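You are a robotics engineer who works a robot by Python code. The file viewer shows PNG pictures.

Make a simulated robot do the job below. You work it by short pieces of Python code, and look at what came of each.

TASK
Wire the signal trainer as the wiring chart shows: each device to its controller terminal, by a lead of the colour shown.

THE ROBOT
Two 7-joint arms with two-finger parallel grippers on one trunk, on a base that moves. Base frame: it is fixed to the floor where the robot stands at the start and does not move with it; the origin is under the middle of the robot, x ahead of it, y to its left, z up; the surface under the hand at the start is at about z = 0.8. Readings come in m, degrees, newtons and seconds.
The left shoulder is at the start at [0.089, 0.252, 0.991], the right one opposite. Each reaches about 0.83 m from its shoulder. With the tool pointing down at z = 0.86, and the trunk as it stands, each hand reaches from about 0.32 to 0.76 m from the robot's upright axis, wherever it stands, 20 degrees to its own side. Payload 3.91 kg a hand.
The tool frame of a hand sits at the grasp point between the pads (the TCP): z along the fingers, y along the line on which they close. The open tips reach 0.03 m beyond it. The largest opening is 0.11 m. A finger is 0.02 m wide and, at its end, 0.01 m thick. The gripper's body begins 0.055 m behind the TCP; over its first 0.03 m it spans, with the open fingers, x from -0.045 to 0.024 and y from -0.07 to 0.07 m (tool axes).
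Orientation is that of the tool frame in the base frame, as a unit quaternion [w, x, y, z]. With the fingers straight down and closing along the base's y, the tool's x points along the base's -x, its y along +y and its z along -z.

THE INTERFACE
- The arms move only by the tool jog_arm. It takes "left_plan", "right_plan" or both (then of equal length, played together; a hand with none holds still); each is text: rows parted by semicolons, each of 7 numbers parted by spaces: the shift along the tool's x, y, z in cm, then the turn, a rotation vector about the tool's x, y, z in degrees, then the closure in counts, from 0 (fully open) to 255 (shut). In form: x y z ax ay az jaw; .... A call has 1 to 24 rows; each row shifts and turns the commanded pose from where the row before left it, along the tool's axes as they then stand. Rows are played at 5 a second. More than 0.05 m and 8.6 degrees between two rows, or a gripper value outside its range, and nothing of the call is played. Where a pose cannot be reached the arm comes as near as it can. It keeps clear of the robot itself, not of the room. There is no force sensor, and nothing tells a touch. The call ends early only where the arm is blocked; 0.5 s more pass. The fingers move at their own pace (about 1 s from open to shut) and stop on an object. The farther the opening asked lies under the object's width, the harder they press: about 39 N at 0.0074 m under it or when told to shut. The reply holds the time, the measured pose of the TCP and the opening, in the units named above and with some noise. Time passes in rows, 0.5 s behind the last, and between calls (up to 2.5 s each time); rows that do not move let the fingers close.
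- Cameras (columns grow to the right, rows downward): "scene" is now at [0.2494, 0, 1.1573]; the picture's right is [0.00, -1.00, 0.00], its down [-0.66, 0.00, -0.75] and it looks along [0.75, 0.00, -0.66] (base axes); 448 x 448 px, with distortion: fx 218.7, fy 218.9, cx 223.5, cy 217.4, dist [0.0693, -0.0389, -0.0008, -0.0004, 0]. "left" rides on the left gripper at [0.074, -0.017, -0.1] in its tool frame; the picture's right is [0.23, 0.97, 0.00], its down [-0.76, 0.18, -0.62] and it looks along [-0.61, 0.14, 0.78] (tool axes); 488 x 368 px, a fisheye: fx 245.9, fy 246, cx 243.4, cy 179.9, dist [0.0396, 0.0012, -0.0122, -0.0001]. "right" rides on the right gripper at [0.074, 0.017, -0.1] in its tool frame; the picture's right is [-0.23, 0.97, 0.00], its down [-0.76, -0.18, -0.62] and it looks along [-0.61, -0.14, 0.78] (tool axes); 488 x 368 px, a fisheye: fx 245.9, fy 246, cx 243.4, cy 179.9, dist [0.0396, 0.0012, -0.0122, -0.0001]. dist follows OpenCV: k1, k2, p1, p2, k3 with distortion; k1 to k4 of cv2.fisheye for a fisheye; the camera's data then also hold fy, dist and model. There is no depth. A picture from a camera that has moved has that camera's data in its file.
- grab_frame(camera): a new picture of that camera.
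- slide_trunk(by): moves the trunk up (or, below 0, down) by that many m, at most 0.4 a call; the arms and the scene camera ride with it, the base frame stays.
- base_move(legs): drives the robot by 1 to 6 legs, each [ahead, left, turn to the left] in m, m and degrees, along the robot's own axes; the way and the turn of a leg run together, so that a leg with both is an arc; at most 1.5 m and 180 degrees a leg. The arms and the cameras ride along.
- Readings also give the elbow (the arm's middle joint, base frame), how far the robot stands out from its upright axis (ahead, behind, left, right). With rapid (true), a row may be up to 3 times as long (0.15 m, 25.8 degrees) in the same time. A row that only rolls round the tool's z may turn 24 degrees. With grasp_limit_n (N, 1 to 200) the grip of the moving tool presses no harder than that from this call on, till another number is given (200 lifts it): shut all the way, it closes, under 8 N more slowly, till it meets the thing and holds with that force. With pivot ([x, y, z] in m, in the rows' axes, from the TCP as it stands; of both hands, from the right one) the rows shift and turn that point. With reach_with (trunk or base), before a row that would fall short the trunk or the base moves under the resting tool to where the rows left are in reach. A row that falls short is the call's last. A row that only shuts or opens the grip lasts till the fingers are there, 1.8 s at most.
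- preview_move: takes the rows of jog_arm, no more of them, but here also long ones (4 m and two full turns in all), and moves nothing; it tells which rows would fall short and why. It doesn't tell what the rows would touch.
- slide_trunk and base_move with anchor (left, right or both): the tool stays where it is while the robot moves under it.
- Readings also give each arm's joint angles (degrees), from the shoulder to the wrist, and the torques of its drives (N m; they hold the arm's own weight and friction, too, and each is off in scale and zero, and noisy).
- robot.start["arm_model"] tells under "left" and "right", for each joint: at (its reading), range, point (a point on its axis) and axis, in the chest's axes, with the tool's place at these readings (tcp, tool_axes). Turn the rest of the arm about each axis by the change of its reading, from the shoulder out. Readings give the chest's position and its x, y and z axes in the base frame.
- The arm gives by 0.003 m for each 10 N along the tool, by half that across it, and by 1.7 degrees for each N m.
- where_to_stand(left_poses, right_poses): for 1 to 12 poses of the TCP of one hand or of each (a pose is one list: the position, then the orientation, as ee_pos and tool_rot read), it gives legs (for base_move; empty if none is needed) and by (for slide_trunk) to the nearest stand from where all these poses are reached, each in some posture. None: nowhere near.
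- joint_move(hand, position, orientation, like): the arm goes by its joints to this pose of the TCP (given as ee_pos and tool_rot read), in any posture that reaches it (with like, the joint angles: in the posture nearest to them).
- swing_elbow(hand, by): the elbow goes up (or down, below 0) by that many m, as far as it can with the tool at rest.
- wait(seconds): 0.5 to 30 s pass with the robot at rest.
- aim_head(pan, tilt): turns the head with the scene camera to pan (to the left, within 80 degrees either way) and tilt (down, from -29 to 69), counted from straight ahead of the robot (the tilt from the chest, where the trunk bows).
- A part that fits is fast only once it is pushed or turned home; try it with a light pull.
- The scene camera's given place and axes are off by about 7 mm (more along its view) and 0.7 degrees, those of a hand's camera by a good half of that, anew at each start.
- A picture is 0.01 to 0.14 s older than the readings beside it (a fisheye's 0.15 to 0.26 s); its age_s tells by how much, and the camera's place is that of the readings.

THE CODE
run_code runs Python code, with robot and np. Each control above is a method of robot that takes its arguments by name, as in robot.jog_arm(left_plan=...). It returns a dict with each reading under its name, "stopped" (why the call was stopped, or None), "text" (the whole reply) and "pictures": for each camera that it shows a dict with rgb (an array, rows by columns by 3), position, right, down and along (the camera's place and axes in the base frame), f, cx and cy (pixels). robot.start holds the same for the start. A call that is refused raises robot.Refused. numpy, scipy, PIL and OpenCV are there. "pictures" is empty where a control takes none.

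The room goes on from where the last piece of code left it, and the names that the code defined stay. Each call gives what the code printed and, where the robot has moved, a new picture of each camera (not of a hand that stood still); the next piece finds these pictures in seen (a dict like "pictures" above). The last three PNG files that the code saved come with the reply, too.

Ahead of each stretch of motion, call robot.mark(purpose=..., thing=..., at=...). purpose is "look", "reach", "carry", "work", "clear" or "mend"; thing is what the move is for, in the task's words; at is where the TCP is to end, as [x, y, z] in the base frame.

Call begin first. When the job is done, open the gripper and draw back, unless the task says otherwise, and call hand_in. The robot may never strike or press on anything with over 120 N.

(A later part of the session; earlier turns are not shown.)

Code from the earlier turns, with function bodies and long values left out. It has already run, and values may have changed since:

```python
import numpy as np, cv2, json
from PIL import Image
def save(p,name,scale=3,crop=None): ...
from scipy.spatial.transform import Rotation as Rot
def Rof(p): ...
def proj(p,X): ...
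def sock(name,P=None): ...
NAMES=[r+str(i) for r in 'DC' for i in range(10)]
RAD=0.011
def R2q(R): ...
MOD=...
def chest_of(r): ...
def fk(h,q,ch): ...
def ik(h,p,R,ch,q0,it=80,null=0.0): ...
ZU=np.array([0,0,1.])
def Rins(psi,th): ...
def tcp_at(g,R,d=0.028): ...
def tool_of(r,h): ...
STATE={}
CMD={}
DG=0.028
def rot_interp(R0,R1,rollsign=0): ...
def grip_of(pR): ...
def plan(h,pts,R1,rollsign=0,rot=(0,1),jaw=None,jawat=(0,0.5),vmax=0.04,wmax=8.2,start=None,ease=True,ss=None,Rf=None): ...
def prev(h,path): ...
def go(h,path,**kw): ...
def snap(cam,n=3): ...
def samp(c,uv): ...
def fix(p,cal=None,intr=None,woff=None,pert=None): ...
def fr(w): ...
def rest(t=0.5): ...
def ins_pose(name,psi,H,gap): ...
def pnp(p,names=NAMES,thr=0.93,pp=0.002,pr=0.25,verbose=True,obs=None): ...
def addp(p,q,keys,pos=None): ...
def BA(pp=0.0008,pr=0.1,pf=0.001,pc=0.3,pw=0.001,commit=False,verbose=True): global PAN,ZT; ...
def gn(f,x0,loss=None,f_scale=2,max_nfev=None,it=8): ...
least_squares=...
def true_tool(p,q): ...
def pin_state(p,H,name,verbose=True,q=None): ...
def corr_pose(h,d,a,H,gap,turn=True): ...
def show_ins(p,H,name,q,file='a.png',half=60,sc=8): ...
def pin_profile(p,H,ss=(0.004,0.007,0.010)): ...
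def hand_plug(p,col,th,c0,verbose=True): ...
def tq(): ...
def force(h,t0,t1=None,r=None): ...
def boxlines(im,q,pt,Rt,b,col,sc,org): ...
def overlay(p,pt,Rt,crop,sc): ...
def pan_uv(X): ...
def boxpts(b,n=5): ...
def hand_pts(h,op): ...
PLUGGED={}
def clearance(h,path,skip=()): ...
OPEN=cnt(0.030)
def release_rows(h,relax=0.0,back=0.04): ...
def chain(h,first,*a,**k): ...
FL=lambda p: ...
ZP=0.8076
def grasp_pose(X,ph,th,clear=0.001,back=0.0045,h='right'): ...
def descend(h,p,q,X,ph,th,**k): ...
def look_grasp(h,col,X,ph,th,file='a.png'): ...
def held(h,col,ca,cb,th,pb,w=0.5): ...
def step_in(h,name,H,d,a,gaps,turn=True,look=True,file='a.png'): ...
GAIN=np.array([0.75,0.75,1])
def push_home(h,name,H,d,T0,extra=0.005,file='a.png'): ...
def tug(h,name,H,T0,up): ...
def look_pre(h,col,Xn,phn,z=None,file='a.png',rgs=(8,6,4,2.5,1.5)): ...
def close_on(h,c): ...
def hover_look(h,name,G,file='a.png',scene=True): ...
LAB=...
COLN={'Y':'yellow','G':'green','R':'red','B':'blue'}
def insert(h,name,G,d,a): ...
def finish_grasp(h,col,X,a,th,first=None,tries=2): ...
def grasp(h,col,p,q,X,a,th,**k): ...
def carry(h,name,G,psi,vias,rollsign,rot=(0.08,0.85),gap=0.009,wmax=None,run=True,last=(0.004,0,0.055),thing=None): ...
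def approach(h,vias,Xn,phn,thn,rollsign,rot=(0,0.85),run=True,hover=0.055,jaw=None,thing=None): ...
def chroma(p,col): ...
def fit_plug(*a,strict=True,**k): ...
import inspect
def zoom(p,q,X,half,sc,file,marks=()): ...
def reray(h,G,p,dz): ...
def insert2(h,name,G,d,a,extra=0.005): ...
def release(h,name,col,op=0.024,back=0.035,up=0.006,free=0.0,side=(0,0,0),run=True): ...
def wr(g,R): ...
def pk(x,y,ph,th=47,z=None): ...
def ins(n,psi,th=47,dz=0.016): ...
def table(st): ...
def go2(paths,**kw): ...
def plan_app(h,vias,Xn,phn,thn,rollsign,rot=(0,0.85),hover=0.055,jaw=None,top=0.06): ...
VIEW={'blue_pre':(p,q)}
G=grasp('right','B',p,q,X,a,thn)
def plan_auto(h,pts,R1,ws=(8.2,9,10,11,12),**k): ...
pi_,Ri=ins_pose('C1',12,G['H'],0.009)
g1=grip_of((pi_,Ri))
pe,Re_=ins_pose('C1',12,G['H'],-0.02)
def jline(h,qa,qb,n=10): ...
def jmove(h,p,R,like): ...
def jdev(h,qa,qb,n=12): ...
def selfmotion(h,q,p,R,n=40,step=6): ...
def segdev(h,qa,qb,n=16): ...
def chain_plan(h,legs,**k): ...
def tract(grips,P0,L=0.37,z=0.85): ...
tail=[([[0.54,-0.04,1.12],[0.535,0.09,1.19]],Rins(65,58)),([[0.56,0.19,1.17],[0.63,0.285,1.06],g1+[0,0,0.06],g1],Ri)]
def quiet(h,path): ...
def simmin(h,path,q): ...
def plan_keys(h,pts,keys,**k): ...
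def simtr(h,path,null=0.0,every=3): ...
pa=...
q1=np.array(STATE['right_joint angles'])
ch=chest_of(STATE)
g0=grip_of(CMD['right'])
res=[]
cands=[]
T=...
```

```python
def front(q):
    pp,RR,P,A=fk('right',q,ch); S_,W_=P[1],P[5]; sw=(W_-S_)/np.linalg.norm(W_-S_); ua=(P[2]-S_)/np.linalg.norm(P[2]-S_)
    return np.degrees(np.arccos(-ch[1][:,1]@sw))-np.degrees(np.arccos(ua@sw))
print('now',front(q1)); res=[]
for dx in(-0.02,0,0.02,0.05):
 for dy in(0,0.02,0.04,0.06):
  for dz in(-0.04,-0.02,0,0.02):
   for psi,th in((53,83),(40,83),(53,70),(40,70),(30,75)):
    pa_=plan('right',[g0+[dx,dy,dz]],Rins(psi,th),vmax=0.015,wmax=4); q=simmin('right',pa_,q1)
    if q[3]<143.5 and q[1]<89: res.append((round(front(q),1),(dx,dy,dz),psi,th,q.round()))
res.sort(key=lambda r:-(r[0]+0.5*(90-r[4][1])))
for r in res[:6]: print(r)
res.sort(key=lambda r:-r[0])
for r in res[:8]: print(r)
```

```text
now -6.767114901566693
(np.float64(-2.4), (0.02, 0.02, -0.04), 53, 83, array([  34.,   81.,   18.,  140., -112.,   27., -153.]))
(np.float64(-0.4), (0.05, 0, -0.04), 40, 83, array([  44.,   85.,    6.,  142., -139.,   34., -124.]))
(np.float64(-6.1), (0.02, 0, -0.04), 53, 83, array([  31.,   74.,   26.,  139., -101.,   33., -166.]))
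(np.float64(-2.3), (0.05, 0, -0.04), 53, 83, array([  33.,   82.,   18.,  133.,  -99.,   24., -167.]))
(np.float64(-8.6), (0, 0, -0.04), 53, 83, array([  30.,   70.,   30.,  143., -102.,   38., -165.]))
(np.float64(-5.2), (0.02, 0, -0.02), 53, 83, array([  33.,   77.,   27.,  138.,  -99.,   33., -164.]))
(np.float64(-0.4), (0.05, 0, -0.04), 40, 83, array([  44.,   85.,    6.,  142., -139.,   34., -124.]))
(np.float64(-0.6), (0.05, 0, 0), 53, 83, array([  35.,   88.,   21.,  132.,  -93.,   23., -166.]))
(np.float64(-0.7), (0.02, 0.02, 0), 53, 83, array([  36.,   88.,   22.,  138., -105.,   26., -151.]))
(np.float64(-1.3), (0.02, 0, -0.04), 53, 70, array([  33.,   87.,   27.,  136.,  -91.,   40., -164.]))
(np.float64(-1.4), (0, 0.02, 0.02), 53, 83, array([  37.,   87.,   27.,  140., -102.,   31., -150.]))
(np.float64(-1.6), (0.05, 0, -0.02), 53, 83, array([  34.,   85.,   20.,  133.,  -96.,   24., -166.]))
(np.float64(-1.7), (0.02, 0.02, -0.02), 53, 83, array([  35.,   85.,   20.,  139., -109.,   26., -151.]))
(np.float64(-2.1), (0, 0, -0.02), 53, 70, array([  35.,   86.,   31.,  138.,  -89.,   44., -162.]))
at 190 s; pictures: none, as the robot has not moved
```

```python
def variant(v1,k1,v2,k2,vm=0.036,ease=True):
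    return plan_keys('right',[v1,v2,[0.55,0.19,1.18],[0.63,0.285,1.06],g1+[0,0,0.06],g1],[(0.22,Rins(*k1)),(0.45,Rins(*k2)),(0.88,Ri)],vmax=vm,ease=ease)
for v1 in ([0.54,-0.04,1.12],[0.58,-0.04,1.10],[0.55,-0.02,1.06],[0.55,-0.08,1.15],[0.60,-0.08,1.12]):
  for k1 in ((58,70),(60,58),(45,70),(45,55),(65,50)):
    o=''
    for k2,vm,ease in (((65,58),0.036,True),((70,58),0.04,False),((65,52),0.045,False)):
        pa=variant(v1,k1,[0.535,0.08,1.19],k2,vm,ease); t=quiet('right',pa); o+=' | '+('OK' if 'every' in t else t[t.find('(')+1:t.find('(')+28])
    print(v1,k1,o)
```

```text
[0.54, -0.04, 1.12] (58, 70)  | row 18: the arm would meet  | row 17: the arm would meet  | row 15: the arm would meet 
[0.54, -0.04, 1.12] (60, 58)  | row 18: the arm would meet  | row 17: the arm would meet  | row 15: the arm would meet 
[0.54, -0.04, 1.12] (45, 70)  | row 18: the arm would meet  | row 17: the arm would meet  | row 15: the arm would meet 
[0.54, -0.04, 1.12] (45, 55)  | row 18: the arm would meet  | row 17: the arm would meet  | row 15: the arm would meet 
[0.54, -0.04, 1.12] (65, 50)  | row 19: the arm would meet  | row 17: the arm would meet  | row 15: the arm would meet 
[0.58, -0.04, 1.1] (58, 70)  | row 19: the arm would meet  | row 17: the arm would meet  | row 15: the arm would meet 
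[0.58, -0.04, 1.1] (60, 58)  | row 19: the arm would meet  | row 17: the arm would meet  | row 15: the arm would meet 
[0.58, -0.04, 1.1] (45, 70)  | row 19: the arm would meet  | row 17: the arm would meet  | row 15: the arm would meet 
[0.58, -0.04, 1.1] (45, 55)  | row 19: the arm would meet  | row 17: the arm would meet  | row 15: the arm would meet 
[0.58, -0.04, 1.1] (65, 50)  | row 19: the arm would meet  | row 17: the arm would meet  | row 15: the arm would meet 
[0.55, -0.02, 1.06] (58, 70)  | row 19: the arm would meet  | row 17: the arm would meet  | row 15: the arm would meet 
[0.55, -0.02, 1.06] (60, 58)  | row 19: the arm would meet  | row 17: the arm would meet  | row 15: the arm would meet 
[0.55, -0.02, 1.06] (45, 70)  | row 19: the arm would meet  | row 17: the arm would meet  | row 15: the arm would meet 
[0.55, -0.02, 1.06] (45, 55)  | row 19: the arm would meet  | row 17: the arm would meet  | row 15: the arm would meet 
[0.55, -0.02, 1.06] (65, 50)  | row 19: the arm would meet  | row 17: the arm would meet  | row 16: the arm would meet 
[0.55, -0.08, 1.15] (58, 70)  | row 19: the arm would meet  | row 17: the arm would meet  | row 15: the arm would meet 
[0.55, -0.08, 1.15] (60, 58)  | row 19: the arm would meet  | row 18: the arm would meet  | row 16: the arm would meet 
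[0.55, -0.08, 1.15] (45, 70)  | row 19: the arm would meet  | row 17: the arm would meet  | row 15: the arm would meet 
[0.55, -0.08, 1.15] (45, 55)  | row 20: the arm would meet  | row 18: the arm would meet  | row 16: the arm would meet 
[0.55, -0.08, 1.15] (65, 50)  | row 20: the arm would meet  | row 18: the arm would meet  | row 16: the arm would meet 
[0.6, -0.08, 1.12] (58, 70)  | row 20: the arm would meet  | row 18: the arm would meet  | row 16: the arm would meet 
[0.6, -0.08, 1.12] (60, 58)  | row 20: the arm would meet  | row 18: the arm would meet  | row 16: the arm would meet 
[0.6, -0.08, 1.12] (45, 70)  | row 20: the arm would meet  | row 17: the arm would meet  | row 15: the arm would meet 
[0.6, -0.08, 1.12] (45, 55)  | row 20: the arm would meet  | row 18: the arm would meet  | row 16: the arm would meet 
[0.6, -0.08, 1.12] (65, 50)  | row 20: the arm would meet  | row 18: the arm would meet  | row 16: the arm would meet
at 190 s; pictures: scene
```

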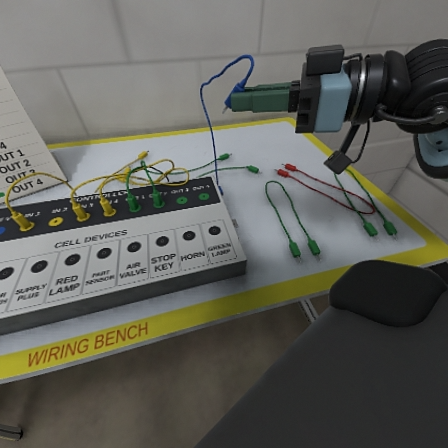

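```python
for psi in (12,18):
  pi_,Ri=ins_pose('C1',psi,G['H'],0.009); g1=grip_of((pi_,Ri)); pe,Re_=ins_pose('C1',psi,G['H'],-0.02)
  for k3 in ((0.7,(55,52)),(0.75,(45,50)),(0.8,(40,48))):
    pa=plan_keys('right',[[0.545,-0.04,1.12],[0.535,0.08,1.195],[0.55,0.19,1.18],[0.63,0.285,1.06],g1+[0,0,0.07],g1],[(0.22,Rins(58,68)),(0.45,Rins(66,58)),(k3[0],Rins(*k3[1])),(0.95,Ri)],vmax=0.04)
    print(psi,k3,len(pa),quiet('right',pa+[(pe,Re_,255),(pe-Re_[:,2]*0.03+ZU*0.012,Re_,255)])[:150])
```

```text
12 (0.7, (55, 52)) 20 every row is in reach
12 (0.75, (45, 50)) 20 every row is in reach
12 (0.8, (40, 48)) 20 every row is in reach
18 (0.7, (55, 52)) 20 every row is in reach
18 (0.75, (45, 50)) 19 every row is in reach
18 (0.8, (40, 48)) 19 every row is in reach
at 190 s; pictures: scene
```

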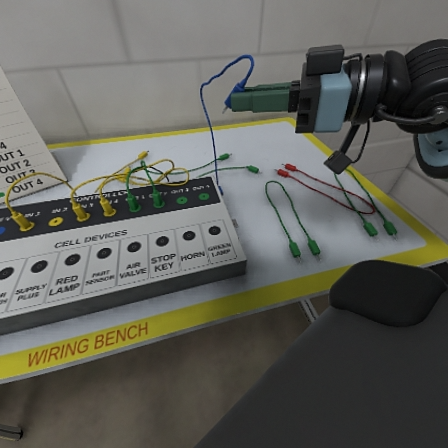

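```python
psi=12; pi_,Ri=ins_pose('C1',psi,G['H'],0.009); g1=grip_of((pi_,Ri))
pa=plan_keys('right',[[0.545,-0.04,1.12],[0.535,0.08,1.195],[0.55,0.19,1.18],[0.63,0.285,1.06],g1+[0,0,0.07],g1],[(0.22,Rins(58,68)),(0.45,Rins(66,58)),(0.75,Rins(45,50)),(0.94,Ri)],vmax=0.035)
t=prev('right',pa); clearance('right',pa)
if 'every' in t and len(pa)<=24:
    robot.mark(purpose='carry',thing='blue plug to 0 V',at=FL(pi_)); go('right',pa); rest(); d,a,p=hover_look('right','C1',G); ps=snap('scene'); save(ps,'s.png',2)
```

```text
preview 22 rows: every row is in reach
clear mm: finger-plug 15@21, finger-box 27@21
t 191.7 tcp [ 0.5367 -0.1273  1.0517] err mm [ -97.6 -430.4  146.9] deg [ 19.1 -30.9  39.6] open 0.0117 q [51.4, 63.4, 21.4, 141.3, -99.8, 53.3, -163.8] stop stopped in row 1 (right hand): the arm was blocked; the commanded pose is now the measured one
t: 191.7
left_ee_pos: [0.4253, 0.4804, 1.0857]
left_tool_rot: [-0.173, -0.524, 0.826, -0.112]
left_opening: 0.0307
left_joint angles: [168.3, 45.3, -112.4, 67.4, 138.2, -115.6, 78.7]
left_joint torques: [14.72, -3.92, 5.32, -1.88, 0.31, -0.38, -0.04]
left_elbow: [0.1732, 0.5452, 1.1485]
right_ee_pos: [0.5367, -0.1273, 1.0517]
right_tool_rot: [0.592, -0.336, 0.672, 0.291]
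right_opening: 0.0117
right_joint angles: [51.4, 63.4, 21.4, 141.3, -99.8, 53.3, -163.8]
right_joint torques: [8.81, 8.0, 5.19, -0.52, -0.13, -0.95, 0.02]
right_elbow: [0.3234, -0.4801, 0.8588]
right joints allow a turn about the tool's z of: [350.0, -10.0]
trunk travel left (down, up): [-0.246, 0.268]
robot x, y, heading: [0.0271, 0.0157, 15.9]
stands out: [0.622, 0.322, 0.542, 0.635]
chest position: [0.0943, 0.0356, 0.9985]
chest axes: [[0.7743, 0.221, -0.593], [-0.2746, 0.9616, 0.0], [0.5702, 0.1628, 0.8052]]
head pan, tilt: [-38.0, 45.9]
stopped in row 1 (right hand): the arm was blocked; the commanded pose is now the measured one
Traceback (most recent call last):
  File "code125", line 5, in <module>
    robot.mark(purpose='carry',thing='blue plug to 0 V',at=FL(pi_)); go('right',pa); rest(); d,a,p=hover_look('right','C1',G); ps=snap('scene'); save(ps,'s.png',2)
                                                                     ~~^^^^^^^^^^^^
  File "code13", line 51, in go
    if r['stopped'] or np.linalg.norm(e)>0.012: print(r['text']); CMD[h]=(p,R); raise RuntimeError('stopped')
                                                                                ^^^^^^^^^^^^^^^^^^^^^^^^^^^^^
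RuntimeError: stopped
at 192 s; pictures: scene
```

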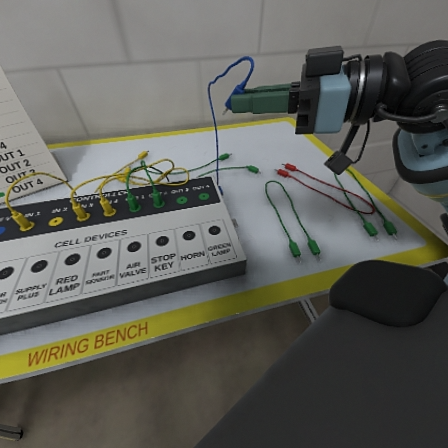

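```python
rest(); ps=snap('scene'); qs_,_=pnp(ps); q1=np.array(STATE['right_joint angles']); ch=chest_of(STATE); CMD['right']=tool_of(STATE,'right'); g0=grip_of(CMD['right']); print(q1,STATE['right_joint torques'],g0)
pa=plan_keys('right',[[0.548,-0.05,1.12],[0.535,0.08,1.195],[0.55,0.19,1.18],[0.63,0.285,1.06],g1+[0,0,0.07],g1],[(0.22,Rins(56,66)),(0.45,Rins(66,58)),(0.75,Rins(45,50)),(0.94,Ri)],vmax=0.035)
simtr('right',pa,every=1);
```

```text
pnp scene ['D3', 'D4', 'D5', 'D6', 'D7', 'D8', 'D9', 'C3', 'C8', 'C9'] shift [-0.1  0.4 -0.1] turn [-0.04 -0.04 -0.02] rms px 0.03
[  51.6   63.5   21.3  141.2  -99.6   53.3 -163.7] [7.43, 10.19, 5.36, -0.12, -0.17, -1.04, 0.02] [ 0.5554 -0.1066  1.0481]
   0 [ 0.55 -0.1   1.06] [  59.   69.   14.  140.  -98.   52. -159.] 0.0001 elbow [ 0.33 -0.49  0.9 ]
   1 [ 0.55 -0.08  1.09] [  89.   77.  -12.  137.  -95.   52. -153.] 0.0 elbow [ 0.35 -0.49  0.96]
   2 [ 0.55 -0.06  1.11] [ 106.   65.  -21.  133.  -96.   67. -151.] 0.0 elbow [ 0.41 -0.45  0.96]
   3 [ 0.55 -0.03  1.14] [ 118.   56.  -27.  128.  -96.   77. -148.] 0.0 elbow [ 0.44 -0.41  0.98]
   4 [ 0.54 -0.01  1.16] [ 126.   49.  -32.  123.  -96.   83. -146.] 0.0001 elbow [ 0.47 -0.37  1.01]
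   5 [0.54 0.02 1.18] [ 132.   43.  -35.  117.  -96.   86. -146.] 0.0 elbow [ 0.48 -0.34  1.03]
   6 [0.54 0.05 1.19] [ 136.   37.  -38.  112.  -96.   88. -147.] 0.0 elbow [ 0.49 -0.31  1.05]
   7 [0.54 0.09 1.19] [ 138.   31.  -41.  107.  -97.   88. -148.] 0.0 elbow [ 0.5  -0.27  1.07]
   8 [0.54 0.12 1.19] [ 139.   26.  -43.  103.  -98.   87. -150.] 0.0 elbow [ 0.5  -0.25  1.07]
   9 [0.54 0.16 1.19] [ 139.   22.  -46.   97.  -99.   86. -152.] 0.0 elbow [ 0.5  -0.22  1.08]
   10 [0.55 0.19 1.18] [ 141.   17.  -49.   93. -103.   85. -149.] 0.0 elbow [ 0.5  -0.19  1.09]
   11 [0.56 0.22 1.17] [ 141.   13.  -53.   89. -107.   85. -147.] 0.0 elbow [ 0.5  -0.17  1.09]
   12 [0.58 0.24 1.14] [ 141.   10.  -56.   85. -110.   84. -145.] 0.0 elbow [ 0.49 -0.15  1.08]
   13 [0.6  0.26 1.12] [ 140.    8.  -59.   82. -113.   82. -144.] 0.0 elbow [ 0.49 -0.14  1.08]
   14 [0.61 0.27 1.09] [ 138.    6.  -62.   79. -116.   81. -142.] 0.0 elbow [ 0.49 -0.12  1.07]
   15 [0.63 0.28 1.06] [ 137.    4.  -64.   76. -120.   80. -139.] 0.0 elbow [ 0.49 -0.11  1.06]
   16 [0.64 0.29 1.03] [ 136.    1.  -68.   73. -124.   81. -132.] 0.0 elbow [ 0.49 -0.09  1.05]
   17 [0.65 0.3  1.  ] [ 135.   -3.  -71.   69. -128.   83. -125.] 0.0 elbow [ 0.48 -0.07  1.04]
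   18 [0.65 0.31 0.97] [ 133.   -7.  -74.   66. -132.   85. -117.] 0.0 elbow [ 0.47 -0.05  1.03]
   19 [0.65 0.31 0.94] [ 131.  -10.  -77.   63. -136.   88. -109.] 0.0 elbow [ 0.46 -0.03  1.02]
   20 [0.65 0.31 0.9 ] [ 128.  -10.  -80.   63. -138.   87. -106.] 0.0 elbow [ 0.46 -0.03  1.  ]
   21 [0.65 0.31 0.89] [ 127.  -10.  -81.   64. -139.   87. -104.] 0.0 elbow [ 0.47 -0.03  0.99]
at 193 s; pictures: scene
```

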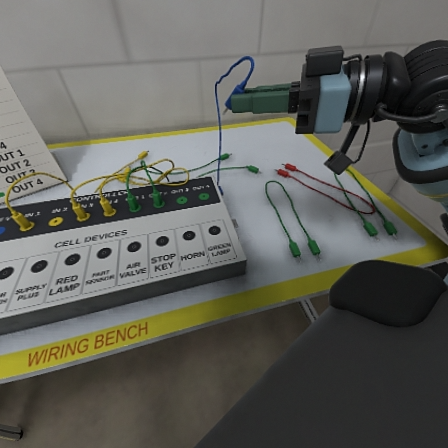

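```python
print(quiet('right',pa[:5])); robot.mark(purpose='carry',thing='blue plug to 0 V',at=FL(pi_)); go('right',pa[:5]); print(STATE['right_elbow']); print(quiet('right',pa[5:]+[(pe,Re_,255)])); simtr('right',pa[5:]);
```

```text
every row is in reach
t 194.9 tcp [ 0.5244 -0.0302  1.168 ] err mm [-3.2 -3.3 -0.3] deg [-0.2 -0.2  0.1] open 0.0117 q [124.7, 48.2, -29.6, 123.7, -96.2, 84.9, -146.5] stop None
[0.4688, -0.3666, 1.0039]
every row is in reach
   2 [0.54 0.09 1.19] [ 137.   30.  -39.  107.  -98.   89. -148.] 0.0 elbow [ 0.5  -0.27  1.06]
   5 [0.55 0.19 1.18] [ 140.   16.  -48.   93. -104.   87. -150.] 0.0 elbow [ 0.5  -0.19  1.08]
   8 [0.6  0.26 1.12] [ 139.    7.  -58.   82. -114.   83. -144.] 0.0 elbow [ 0.49 -0.13  1.07]
   11 [0.64 0.29 1.03] [ 135.    0.  -66.   73. -125.   82. -133.] 0.0 elbow [ 0.49 -0.09  1.05]
   14 [0.65 0.31 0.94] [ 131.  -10.  -76.   63. -137.   88. -110.] 0.0 elbow [ 0.46 -0.03  1.02]
   16 [0.65 0.31 0.89] [ 126.  -10.  -80.   64. -141.   87. -105.] 0.0 elbow [ 0.47 -0.03  0.99]
at 195 s; pictures: scene, right
```

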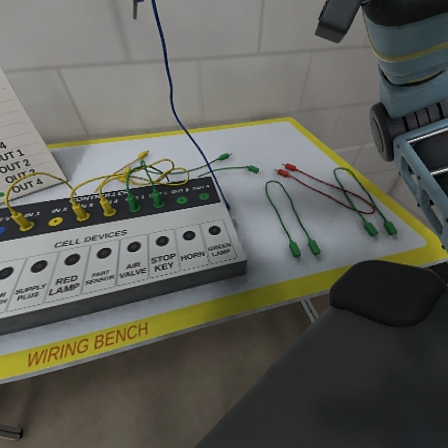

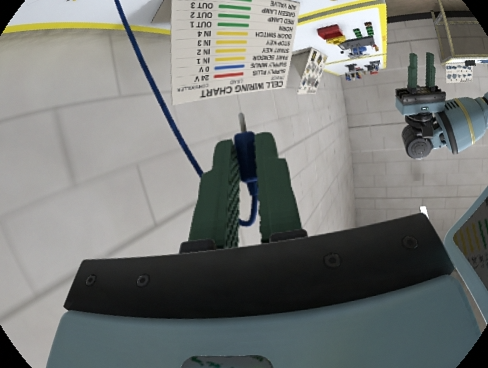

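```python
go('right',pa[5:]); rest(); print(STATE['right_elbow']); d,a,p=hover_look('right','C1',G); ps=snap('scene'); save(ps,'s.png',2); pl_=snap('left'); save(pl_,'l.png',2)
```

```text
t 199.5 tcp [0.6329 0.3022 0.9013] err mm [-1.4 -0.9 -3.5] deg [0.  0.1 0.3] open 0.0117 q [124.2, -9.8, -79.5, 64.7, -142.1, 87.0, -105.0] stop None
[0.4674, -0.0266, 0.9859]
in hand: along, across, up, yaw [ 0.01  0.2   0.   -0.  ] n 93 rms 0.24
slip since grasp mm 0.05
pnp right ['C0', 'C1', 'C3'] shift [ 1.6 -1.8  0.5] turn [ 0.3  -0.08  0.44] rms px 0.06
C1 tip offset mm: ahead -0.7 left -1.5 up 6.0  lean deg: ahead 0.0 left 0.3
at 200 s; pictures: scene, right, a.png, s.png, l.png
```

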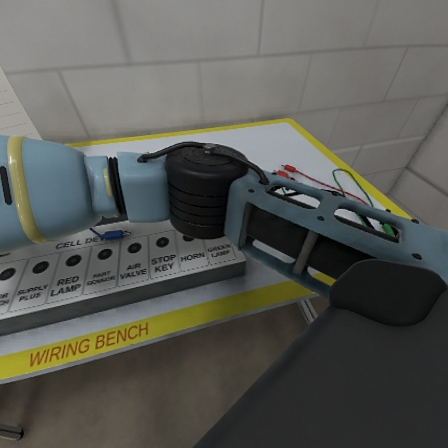

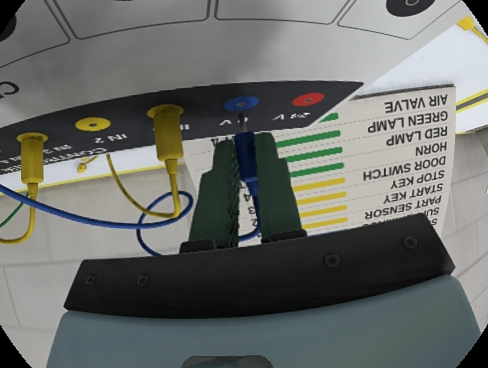

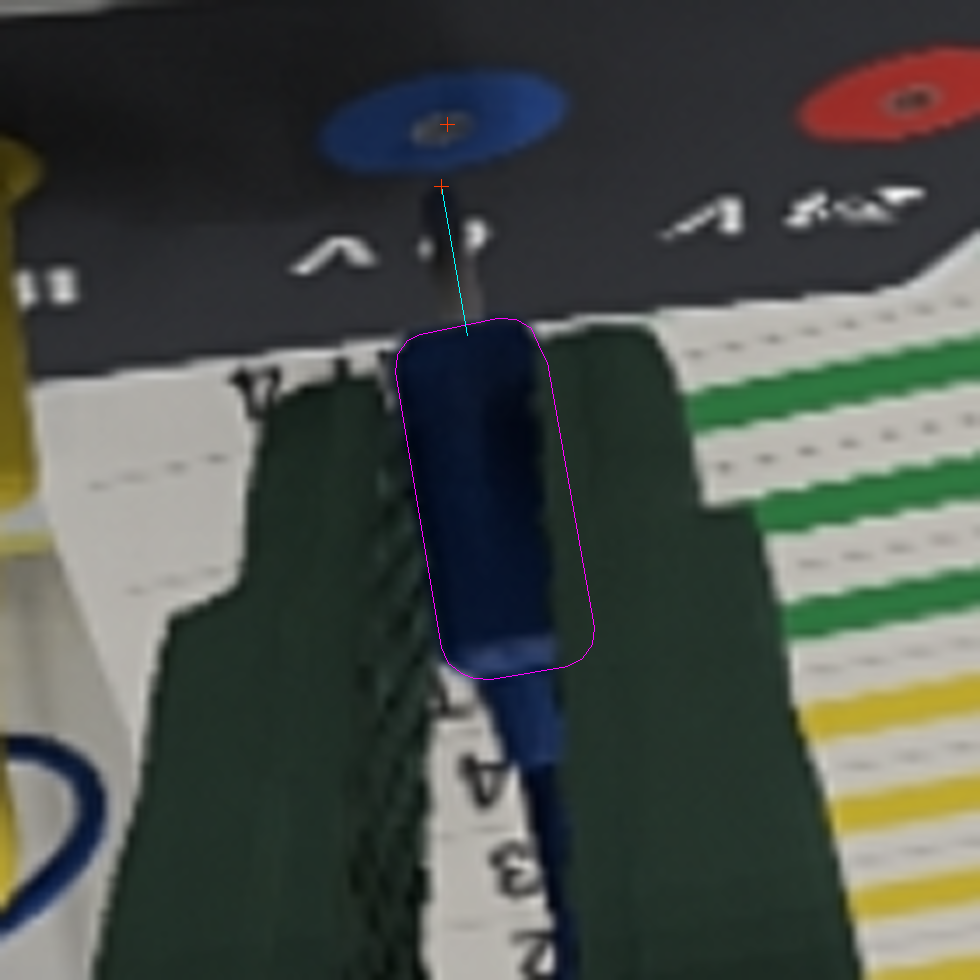

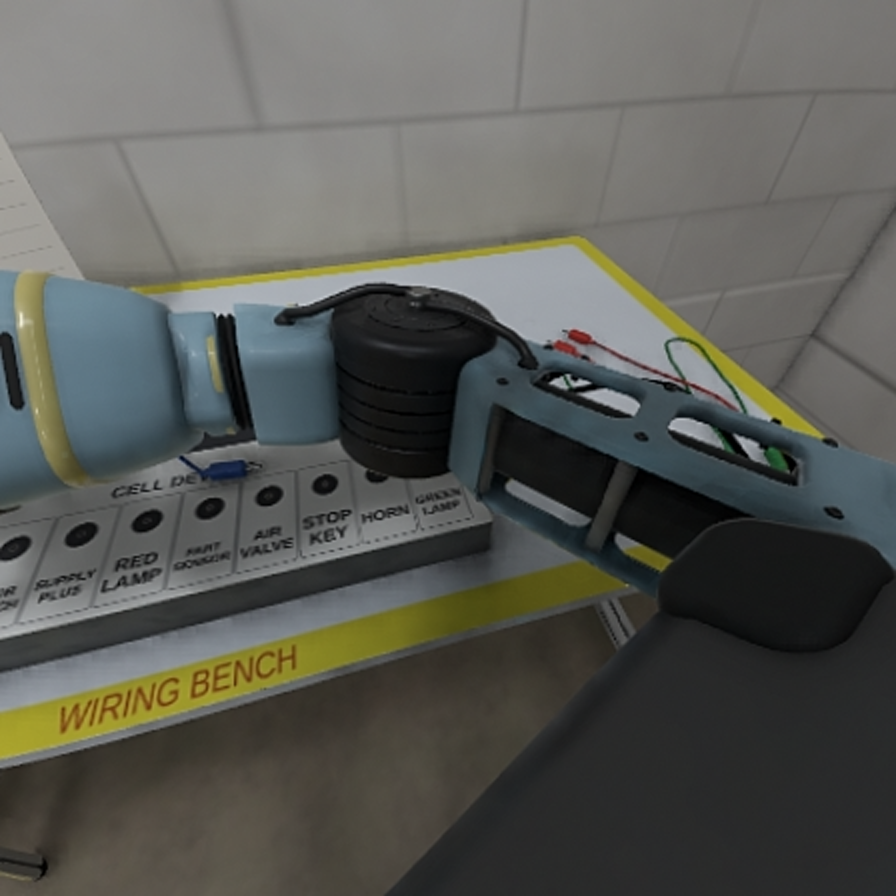

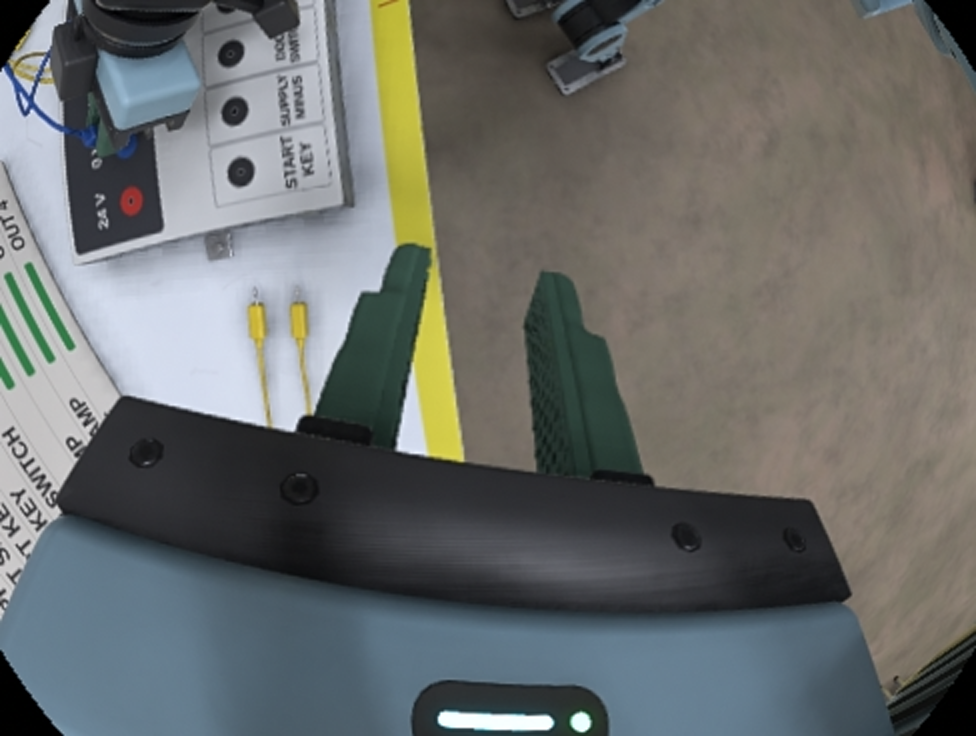

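```python
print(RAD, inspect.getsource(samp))
SCOL='RBYYYYGGGG'
def sig(p,name):
    im=p['rgbf']
    if name[0]=='D': return 255-im.mean(2)
    return chroma(p,SCOL[int(name[1])])
def sock_edges(p,q,name,rg=2.5,cache={}):
    X=sock(name); th=np.linspace(0,2*np.pi,48,endpoint=False); W=X+RAD*np.c_[np.cos(th),np.sin(th),0*th]
    if ((W-q['position'])@q['along']).min()<0.015: return None
    uv=proj(q,W); T=np.roll(uv,-1,0)-np.roll(uv,1,0); ln=np.linalg.norm(T,axis=1); N=np.c_[T[:,1],-T[:,0]]/ln[:,None]; c0=proj(q,X)[0]
    if np.mean(np.sum((uv-c0)*N,1))<0: N=-N
    if np.min(np.sum((uv-c0)*N,1))<3.2: return None
    g=sig(p,name); Hh,Ww=g.shape; o=np.arange(-rg-1.5,rg+1.51,0.25); pr=samp(g,uv[:,None]+N[:,None]*o[None,:,None]); br=samp(p['rgbf'].max(2),uv[:,None]+N[:,None]*o[None,:,None]); out=[]
    for k in range(len(th)):
        if not(5<uv[k,0]<Ww-5 and 5<uv[k,1]<Hh-5) or br[k].min()<4: continue
        v=pr[k]; dd=v[:-6]-v[6:]; dd[:3]=dd[-3:]=0; j=dd.argmax()+3; hi=v[max(j-6,0)]; lo=v[min(j+6,len(v)-1)]
        if name[0]=='D':
            if hi-lo<35 or hi<165 or (255-hi)>0.6*(255-lo): continue
        elif hi-lo<12 or lo>0.35*hi: continue
        m=(hi+lo)/2; w=v[max(j-5,0):j+6]; z=np.where((w[:-1]>=m)&(w[1:]<m))[0]
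        if len(z)==0: continue
        z=z[0]; off=o[max(j-5,0)+z]+0.25*(w[z]-m)/(w[z]-w[z+1]); out.append(np.r_[W[k],uv[k]+N[k]*off,N[k],min(1,ln[k]/2)])
    return np.array(out) if len(out)>=10 else None
def pnp2(p,verbose=True,pp=0.002,pr=0.25,names=NAMES,file=None):
    q,ob=pnp(p,verbose=False,names=[n for n in names if n not in PLUGGED]); q0=fix(p)
    e=np.r_[q['position']-q0['position'],Rot.from_matrix(Rof(q)@Rof(q0).T).as_rotvec()]*1e3; b=np.zeros(5); key={'D':0,'R':1,'B':2,'Y':3,'G':4}
    for rg in ((2.0,1.5) if len(ob)>=2 else (5,3,2,1.5)):
        q=fix(p,pert=e/1e3); E={n:sock_edges(p,q,n,rg) for n in names}; E={n:v for n,v in E.items() if v is not None and len(v)>=(18 if n not in PLUGGED else 12)}
        if not E: print('no socket edges'); return q,[]
        A=np.vstack(list(E.values())); kk=np.concatenate([[key['D' if n[0]=='D' else SCOL[int(n[1])]]]*len(v) for n,v in E.items()]); wt=np.sqrt(A[:,7])*np.concatenate([[0.5 if n in PLUGGED else 1]*len(v) for n,v in E.items()])
        f=lambda x:np.r_[(np.sum((proj(fix(p,pert=x[:6]/1e3),A[:,:3])-A[:,3:5])*A[:,5:7],1)+x[6:][kk])*wt/0.35,x[:3]/1e3/pp,x[3:6]/1e3/np.radians(pr),x[6:]/0.15]
        s=least_squares(f,np.r_[e,b],loss='cauchy',f_scale=1.2); e,b=s.x[:6],s.x[6:]
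    q=fix(p,pert=e/1e3)
    if verbose: print('pnp2',p['cam'],{n:len(v) for n,v in E.items()},'shift',e[:3].round(1),'turn',np.degrees(e[3:]/1e3).round(2),'bias',b.round(2),'med px',np.median(np.abs(s.fun[:len(A)]/wt*0.35)).round(2))
    if file:
        im=cv2.resize(np.clip(p['rgbf'],0,255).astype(np.uint8),None,fx=3,fy=3,interpolation=cv2.INTER_CUBIC)
        for u in A[:,3:5]: cv2.circle(im,(int(round(u[0]*3+1)),int(round(u[1]*3+1))),1,(255,0,255),-1)
        Image.fromarray(im).save(file)
    return q,list(E)
q,ob=pnp2(p,file='b.png'); d2,a2,_,_=pin_state(p,G['H'],'C1',q=q); zoom(p,q,sock('C1'),25,18,'a.png',[sock('C1')]);
```

```text
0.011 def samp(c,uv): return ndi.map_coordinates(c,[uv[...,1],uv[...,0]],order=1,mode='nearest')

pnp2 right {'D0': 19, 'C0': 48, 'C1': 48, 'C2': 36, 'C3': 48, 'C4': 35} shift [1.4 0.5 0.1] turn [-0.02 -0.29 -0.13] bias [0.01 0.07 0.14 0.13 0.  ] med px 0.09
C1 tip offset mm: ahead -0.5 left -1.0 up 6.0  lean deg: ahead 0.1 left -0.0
at 200 s; pictures: b.png, a.png
```

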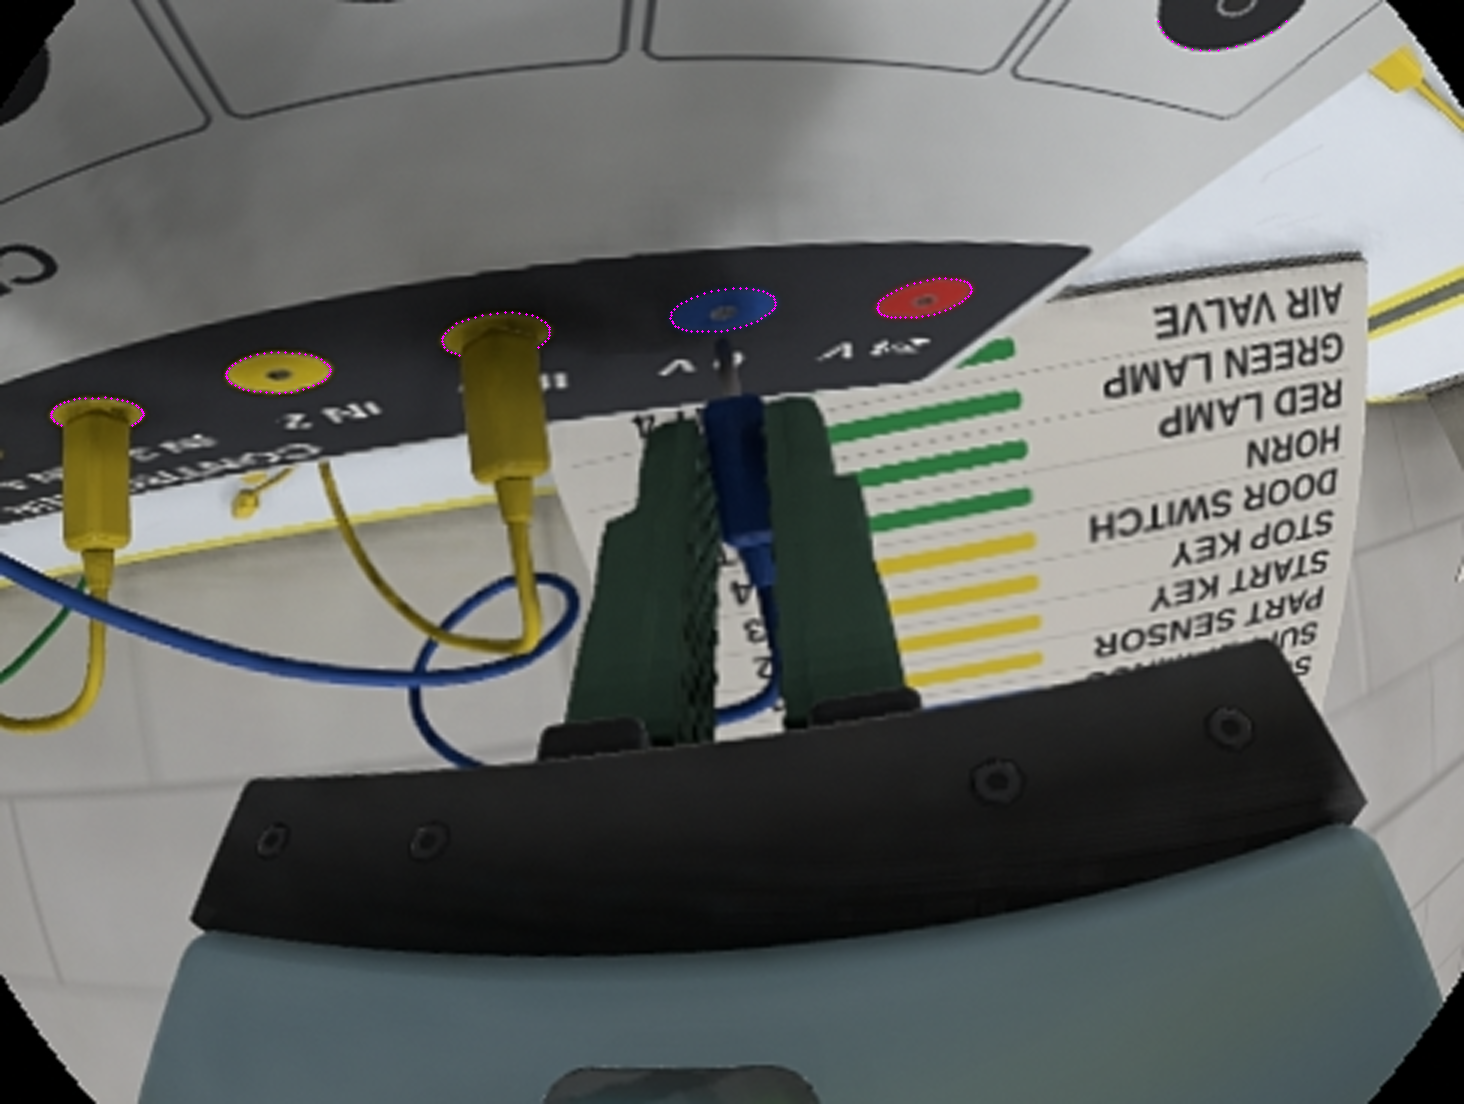

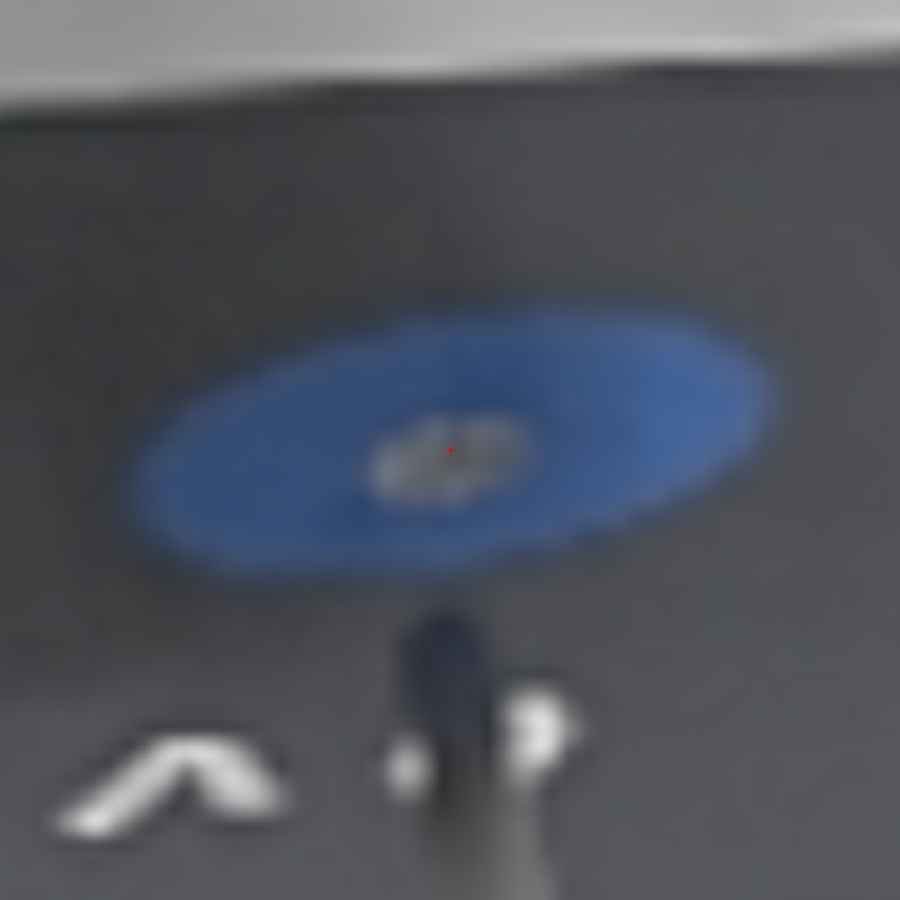

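```python
pnp1=pnp
src=inspect.getsource(pnp2).replace('q,ob=pnp(p,','q,ob=pnp1(p,'); exec(src)
def pnp(p,thr=None,verbose=True,**k): return pnp2(p,verbose=verbose,**k)
ILOG=[]
def insert(h,name,G,d,a,extra=0.005,bias=0.0):
    H=G['H']; hd=CMD[h][1][:,2]*[1,1,0]; hd/=np.linalg.norm(hd); off=hd*bias
    robot.mark(purpose='work',thing='push %s plug into %s'%(COLN[G['col']],LAB[name]),at=FL(corr_pose(h,d,a,H,-0.014)[0]))
    for k in range(3):
        gaps=[max(0.0025,d[2]*0.55),0.0025] if d[2]>0.007 else [0.0025]
        d,a,p=step_in(h,name,H,(d-off)*GAIN,a,gaps,turn=(k==0))
        if np.hypot(*(d-off)[:2])<0.0016: break
    ok,d,a,T0,p=insert2(h,name,G,d-off,a,extra=extra)
    if ok: ILOG.append((h,name,G['col'],round(d@hd*1e3,2),round(d@np.cross(ZU,hd)*1e3,2),round(d[2]*1e3,2)))
    return ok,d,a,T0,p
ok,d,a,T0,p=insert('right','C1',G,d2,a2); print(ok,ILOG)
```

```text
t 200.5 tcp [0.635  0.3033 0.8984] err mm [ 0.4 -0.6 -3. ] deg [ 0.  -0.1  0.3] open 0.0117 q [124.1, -10.1, -79.6, 64.1, -142.2, 86.6, -105.1] stop None
pnp2 right {'D0': 22, 'C0': 48, 'C1': 46, 'C2': 35, 'C3': 48, 'C4': 35} shift [ 0.7  1.1 -0.4] turn [ 0.08 -0.12 -0.04] bias [0.02 0.13 0.18 0.1  0.  ] med px 0.09
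C1 tip offset mm: ahead 0.4 left 0.3 up 3.8  lean deg: ahead 0.1 left -0.0
t 201.8 tcp [0.6339 0.3031 0.8908] err mm [-0.4 -0.6 -0.3] deg [ 0.1 -0.3  0.2] open 0.0117 q [123.4, -10.0, -80.3, 64.5, -142.7, 86.3, -104.3] stop None
pnp2 right {'D0': 38, 'D2': 21, 'C0': 48, 'C1': 46, 'C2': 35, 'C3': 48, 'C4': 35} shift [0.2 0.9 0.4] turn [ 0.04 -0.12 -0.02] bias [0.29 0.07 0.16 0.06 0.  ] med px 0.11
C1 tip offset mm: ahead -0.1 left 0.1 up -3.9  lean deg: ahead 0.3 left 0.0
force [ 0.1 -0.5  3.2]
t 203.4 tcp [0.6332 0.3028 0.8805] err mm [-1.1 -0.9  4.2] deg [ 0.2 -0.7  0.1] open 0.0117 q [122.5, -9.9, -81.3, 64.7, -143.6, 85.6, -103.4] stop None
force [-0.4 -2.3  9.8]
pnp2 right {'D0': 48, 'D1': 32, 'D2': 36, 'C0': 48, 'C1': 34, 'C2': 35, 'C3': 48, 'C4': 35} shift [0.7 1.  0.5] turn [-0.06 -0.11 -0.14] bias [0.33 0.1  0.09 0.08 0.  ] med px 0.11
C1 tip offset mm: ahead 0.0 left 0.2 up -13.7  lean deg: ahead 0.7 left -0.1
True [('right', 'C1', 'B', np.float64(0.03), np.float64(0.15), np.float64(-13.7))]
at 204 s; pictures: scene, right, a.png
```

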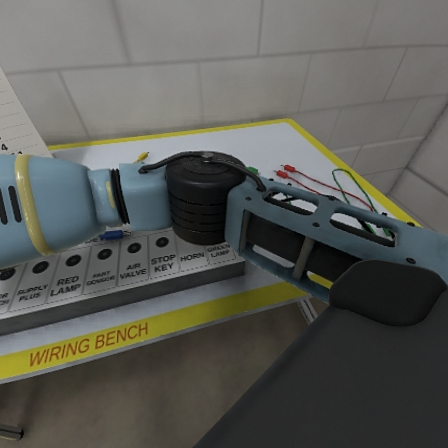

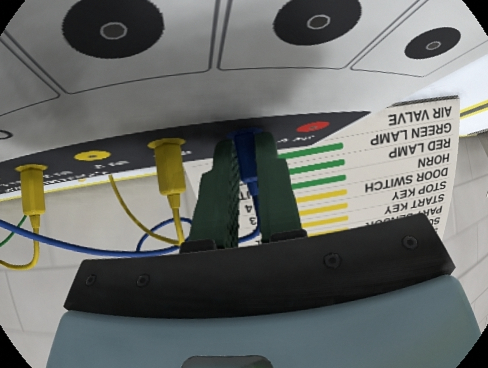

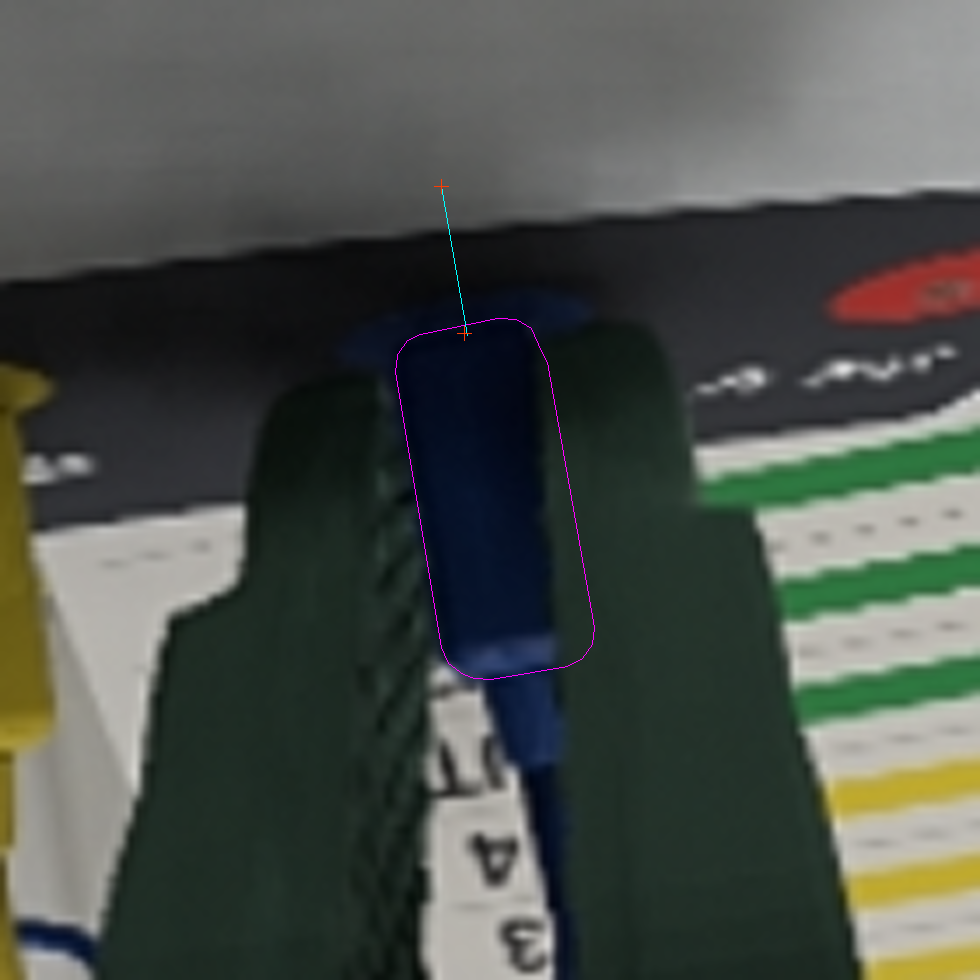

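```python
def dense(start,path,k=3):
    out=[]; p0,R0=start
    for p,R,j in path:
        rv=Rot.from_matrix(R0.T@R).as_rotvec()
        for i in range(1,k+1): out.append((p0+(p-p0)*i/k,R0@Rot.from_rotvec(rv*i/k).as_matrix()))
        p0,R0=p,R
    return out
def armcheck(h,path,q=None,ch=None,start=None,label='',show=0):
    q=np.array(STATE[h+'_joint angles']) if q is None else np.array(q); ch=chest_of(STATE) if ch is None else ch; rg=MOD[h]['rg']; Q=[];Z=[];Er=[]
    for i,(p,R) in enumerate(dense(CMD[h] if start is None else start,path,2)):
        q,e,P=ik(h,p,R,ch,q,10,0.0); Q.append(q); Z.append(P[3]); Er.append(e)
        if show and i%(2*show)==2*show-1: print('   ',i//2,grip_of((p,R)).round(2),q.round(),P[3].round(2))
    Q=np.array(Q); Z=np.array(Z); mg=np.minimum(Q-rg[:,0],rg[:,1]-Q).min(0)
    print(label,h,'rows',len(path),'err',round(max(Er),3),'max q2',Q[:,1].max().round(),'min elbow z',Z[:,2].min().round(2),'margins',mg.round().astype(int),'end',q.round().astype(int)); return q
pv,qv=VIEW['blue_up']; Xr,ar,e,ed=fit_plug([VIEW['blue_pre'][0],pv],'R',0.686,-0.344,26,z=ZP,qs=[VIEW['blue_pre'][1],qv]); print(Xr,ar,e)
rr=release('right','C1','B',op=0.022,free=0.0,run=False); st=rr[-1][:2]; qa=armcheck('right',rr,label='release')
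def trip(chB,lab,v_lift,k_lift):
    pg,Rg=grasp_pose(Xr,ar,47); g=grip_of((pg,Rg))
    pa=plan('right',[[0.59,0.27,0.98],[0.57,0.05,1.02],[0.62,-0.22,0.99],g+[0,0,0.055]],Rg,start=st,rollsign=1,rot=(0.1,0.9))+[(pg,Rg,0)]
    qb=armcheck('right',pa,q=qa,start=st,ch=chB,label=lab+' to red',show=0)
    pb=plan('right',[g+[0,0,0.05]]+v_lift,Rins(*k_lift),start=(pg,Rg),rollsign=-1,rot=(0.08,0.95)); qc=armcheck('right',pb,q=qb,start=(pg,Rg),ch=chB,label='  lift',show=4)
    pc=plan('right',[[0.53,0.08,1.2],[0.53,0.2,1.19]],Rins(66,58),start=pb[-1][:2]); armcheck('right',pc,q=qc,start=pb[-1][:2],ch=chB,label='  left')
trip(None,'here',[[0.64,-0.36,1.05],[0.58,-0.3,1.2]],(40,60))
trip(None,'here',[[0.70,-0.33,1.05],[0.66,-0.25,1.2]],(20,60))
```

```text
[ 0.6845 -0.3438  0.8076] 25.195133166960265 0.2690288479391003
preview 4 rows: every row is in reach
release right rows 4 err 0.0 max q2 -9.0 min elbow z 0.97 margins [45 13 66 62 21 24 68] end [ 125   -9  -79   70 -141   91 -102]
here to red right rows 28 err 0.003 max q2 101.0 min elbow z 0.96 margins [39 14 68 14 23  0 70] end [ 69  99 -43 108 -89  36   5]
    3 [ 0.69 -0.34  0.88] [ 74. 101. -37. 107. -80.  44. -21.] [ 0.26 -0.52  1.04]
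    7 [ 0.67 -0.35  0.94] [ 81. 104. -36. 106. -72.  49. -58.] [ 0.24 -0.53  1.05]
    11 [ 0.65 -0.36  1.  ] [ 89. 105. -35. 104. -66.  57. -93.] [ 0.23 -0.53  1.05]
    15 [ 0.64 -0.36  1.06] [  96.  103.  -30.  101.  -64.   66. -125.] [ 0.23 -0.53  1.04]
    19 [ 0.62 -0.35  1.12] [  99.   97.  -21.  100.  -67.   76. -151.] [ 0.26 -0.53  1.03]
    23 [ 0.59 -0.32  1.17] [ 111.   81.  -11.   99.  -78.   94. -172.] [ 0.33 -0.5   1.  ]
  lift right rows 26 err 0.017 max q2 105.0 min elbow z 1.0 margins [ 49  42 105  36  76  10   0] end [ 121   71   -9   99  -84  105 -172]
  left right rows 14 err 0.003 max q2 70.0 min elbow z 1.01 margins [ 33  36 103  31  58  10   0] end [ 137   13  -44   94 -106   88 -151]
here to red right rows 28 err 0.003 max q2 101.0 min elbow z 0.96 margins [39 14 68 14 23  0 70] end [ 69  99 -43 108 -89  36   5]
    3 [ 0.69 -0.34  0.89] [ 73. 101. -36. 109. -85.  44. -16.] [ 0.26 -0.52  1.04]
    7 [ 0.69 -0.34  0.95] [ 77.  99. -28. 107. -85.  52. -47.] [ 0.27 -0.52  1.04]
    11 [ 0.7  -0.33  1.01] [ 81.  89. -16. 104. -91.  68. -76.] [ 0.3  -0.52  1.  ]
    15 [ 0.7  -0.32  1.07] [  97.   77.  -15.  101.  -99.   84. -107.] [ 0.35 -0.49  0.98]
    19 [ 0.69 -0.3   1.13] [ 113.   70.  -20.  101. -104.   93. -134.] [ 0.38 -0.47  0.99]
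    23 [ 0.67 -0.26  1.19] [ 126.   63.  -26.  102. -108.  100. -159.] [ 0.41 -0.44  1.02]
  lift right rows 25 err 0.0 max q2 101.0 min elbow z 0.98 margins [ 40  46 105  35  55  13  13] end [ 130   61  -27  101 -109  102 -158]
  left right rows 13 err 0.0 max q2 60.0 min elbow z 1.03 margins [ 32  35 105  31  56   6  15] end [ 136   12  -42   94 -107   89 -151]
at 204 s; pictures: scene
```

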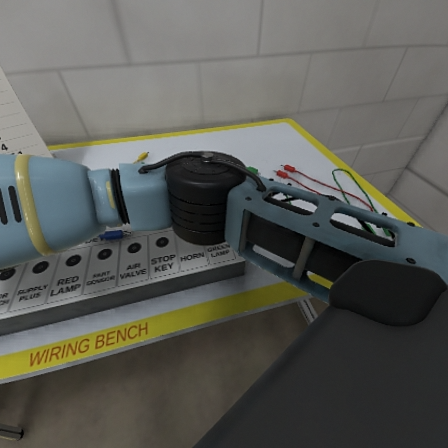

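```python
release('right','C1','B',op=0.022)
pg,Rg=grasp_pose(Xr,ar,47); g=grip_of((pg,Rg))
def mid(Ra,Rb,t,sg): return rot_interp(Ra,Rb,sg)[0](t)
def tilt(R,dth,dpsi=0):
    z=R[:,2]; ax=np.cross(z,ZU); ax/=np.linalg.norm(ax); return Rot.from_rotvec(ZU*np.radians(dpsi)).as_matrix()@Rot.from_rotvec(ax*np.radians(dth)).as_matrix()@R
R0_=CMD['right'][1]
for dth,dpsi in((0,0),(12,0),(12,20),(18,25)):
    pa=plan_keys('right',[[0.60,0.275,0.98],[0.60,0.05,1.01],[0.63,-0.2,0.98],g+[0,0,0.055]],[(0.12,tilt(R0_,dth*0.6,dpsi*0.5)),(0.5,tilt(mid(R0_,Rg,0.5,1),dth,dpsi)),(0.92,Rg)],jaw=OPEN,vmax=0.05,wmax=10.5)
    qb=armcheck('right',pa+[(pg,Rg,0)],label=str((dth,dpsi))); print(quiet('right',pa)); clearance('right',pa)
```

```text
preview 4 rows: every row is in reach
t 205.3 tcp [0.6093 0.2988 0.9068] err mm [ 0.   0.5 -2.6] deg [-0.3 -0.1 -0.1] open 0.0216 q [124.9, -9.2, -79.8, 70.0, -141.2, 91.2, -101.9] stop None
(0, 0) right rows 22 err 0.003 max q2 68.0 min elbow z 0.81 margins [38 14 68 16 24  0 69] end [  40   54   25  108 -116   82   -7]
every row is in reach
clear mm: finger-plug 30@0
(12, 0) right rows 22 err 0.002 max q2 49.0 min elbow z 0.76 margins [39 14 68 10 19  0 70] end [  51   40   30  108 -127   97  -16]
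every row is in reach
clear mm: finger-plug 30@0
(12, 20) right rows 23 err 0.0 max q2 56.0 min elbow z 0.78 margins [40 15 68 12 23 12 68] end [  46   45   28  108 -122   91  -12]
every row is in reach
clear mm: finger-plug 29@0
(18, 25) right rows 24 err 0.0 max q2 65.0 min elbow z 0.8 margins [40 15 68 11 21 20 68] end [  41   52   26  108 -117   84   -8]
every row is in reach
clear mm: finger-plug 29@0
at 205 s; pictures: scene, right
```

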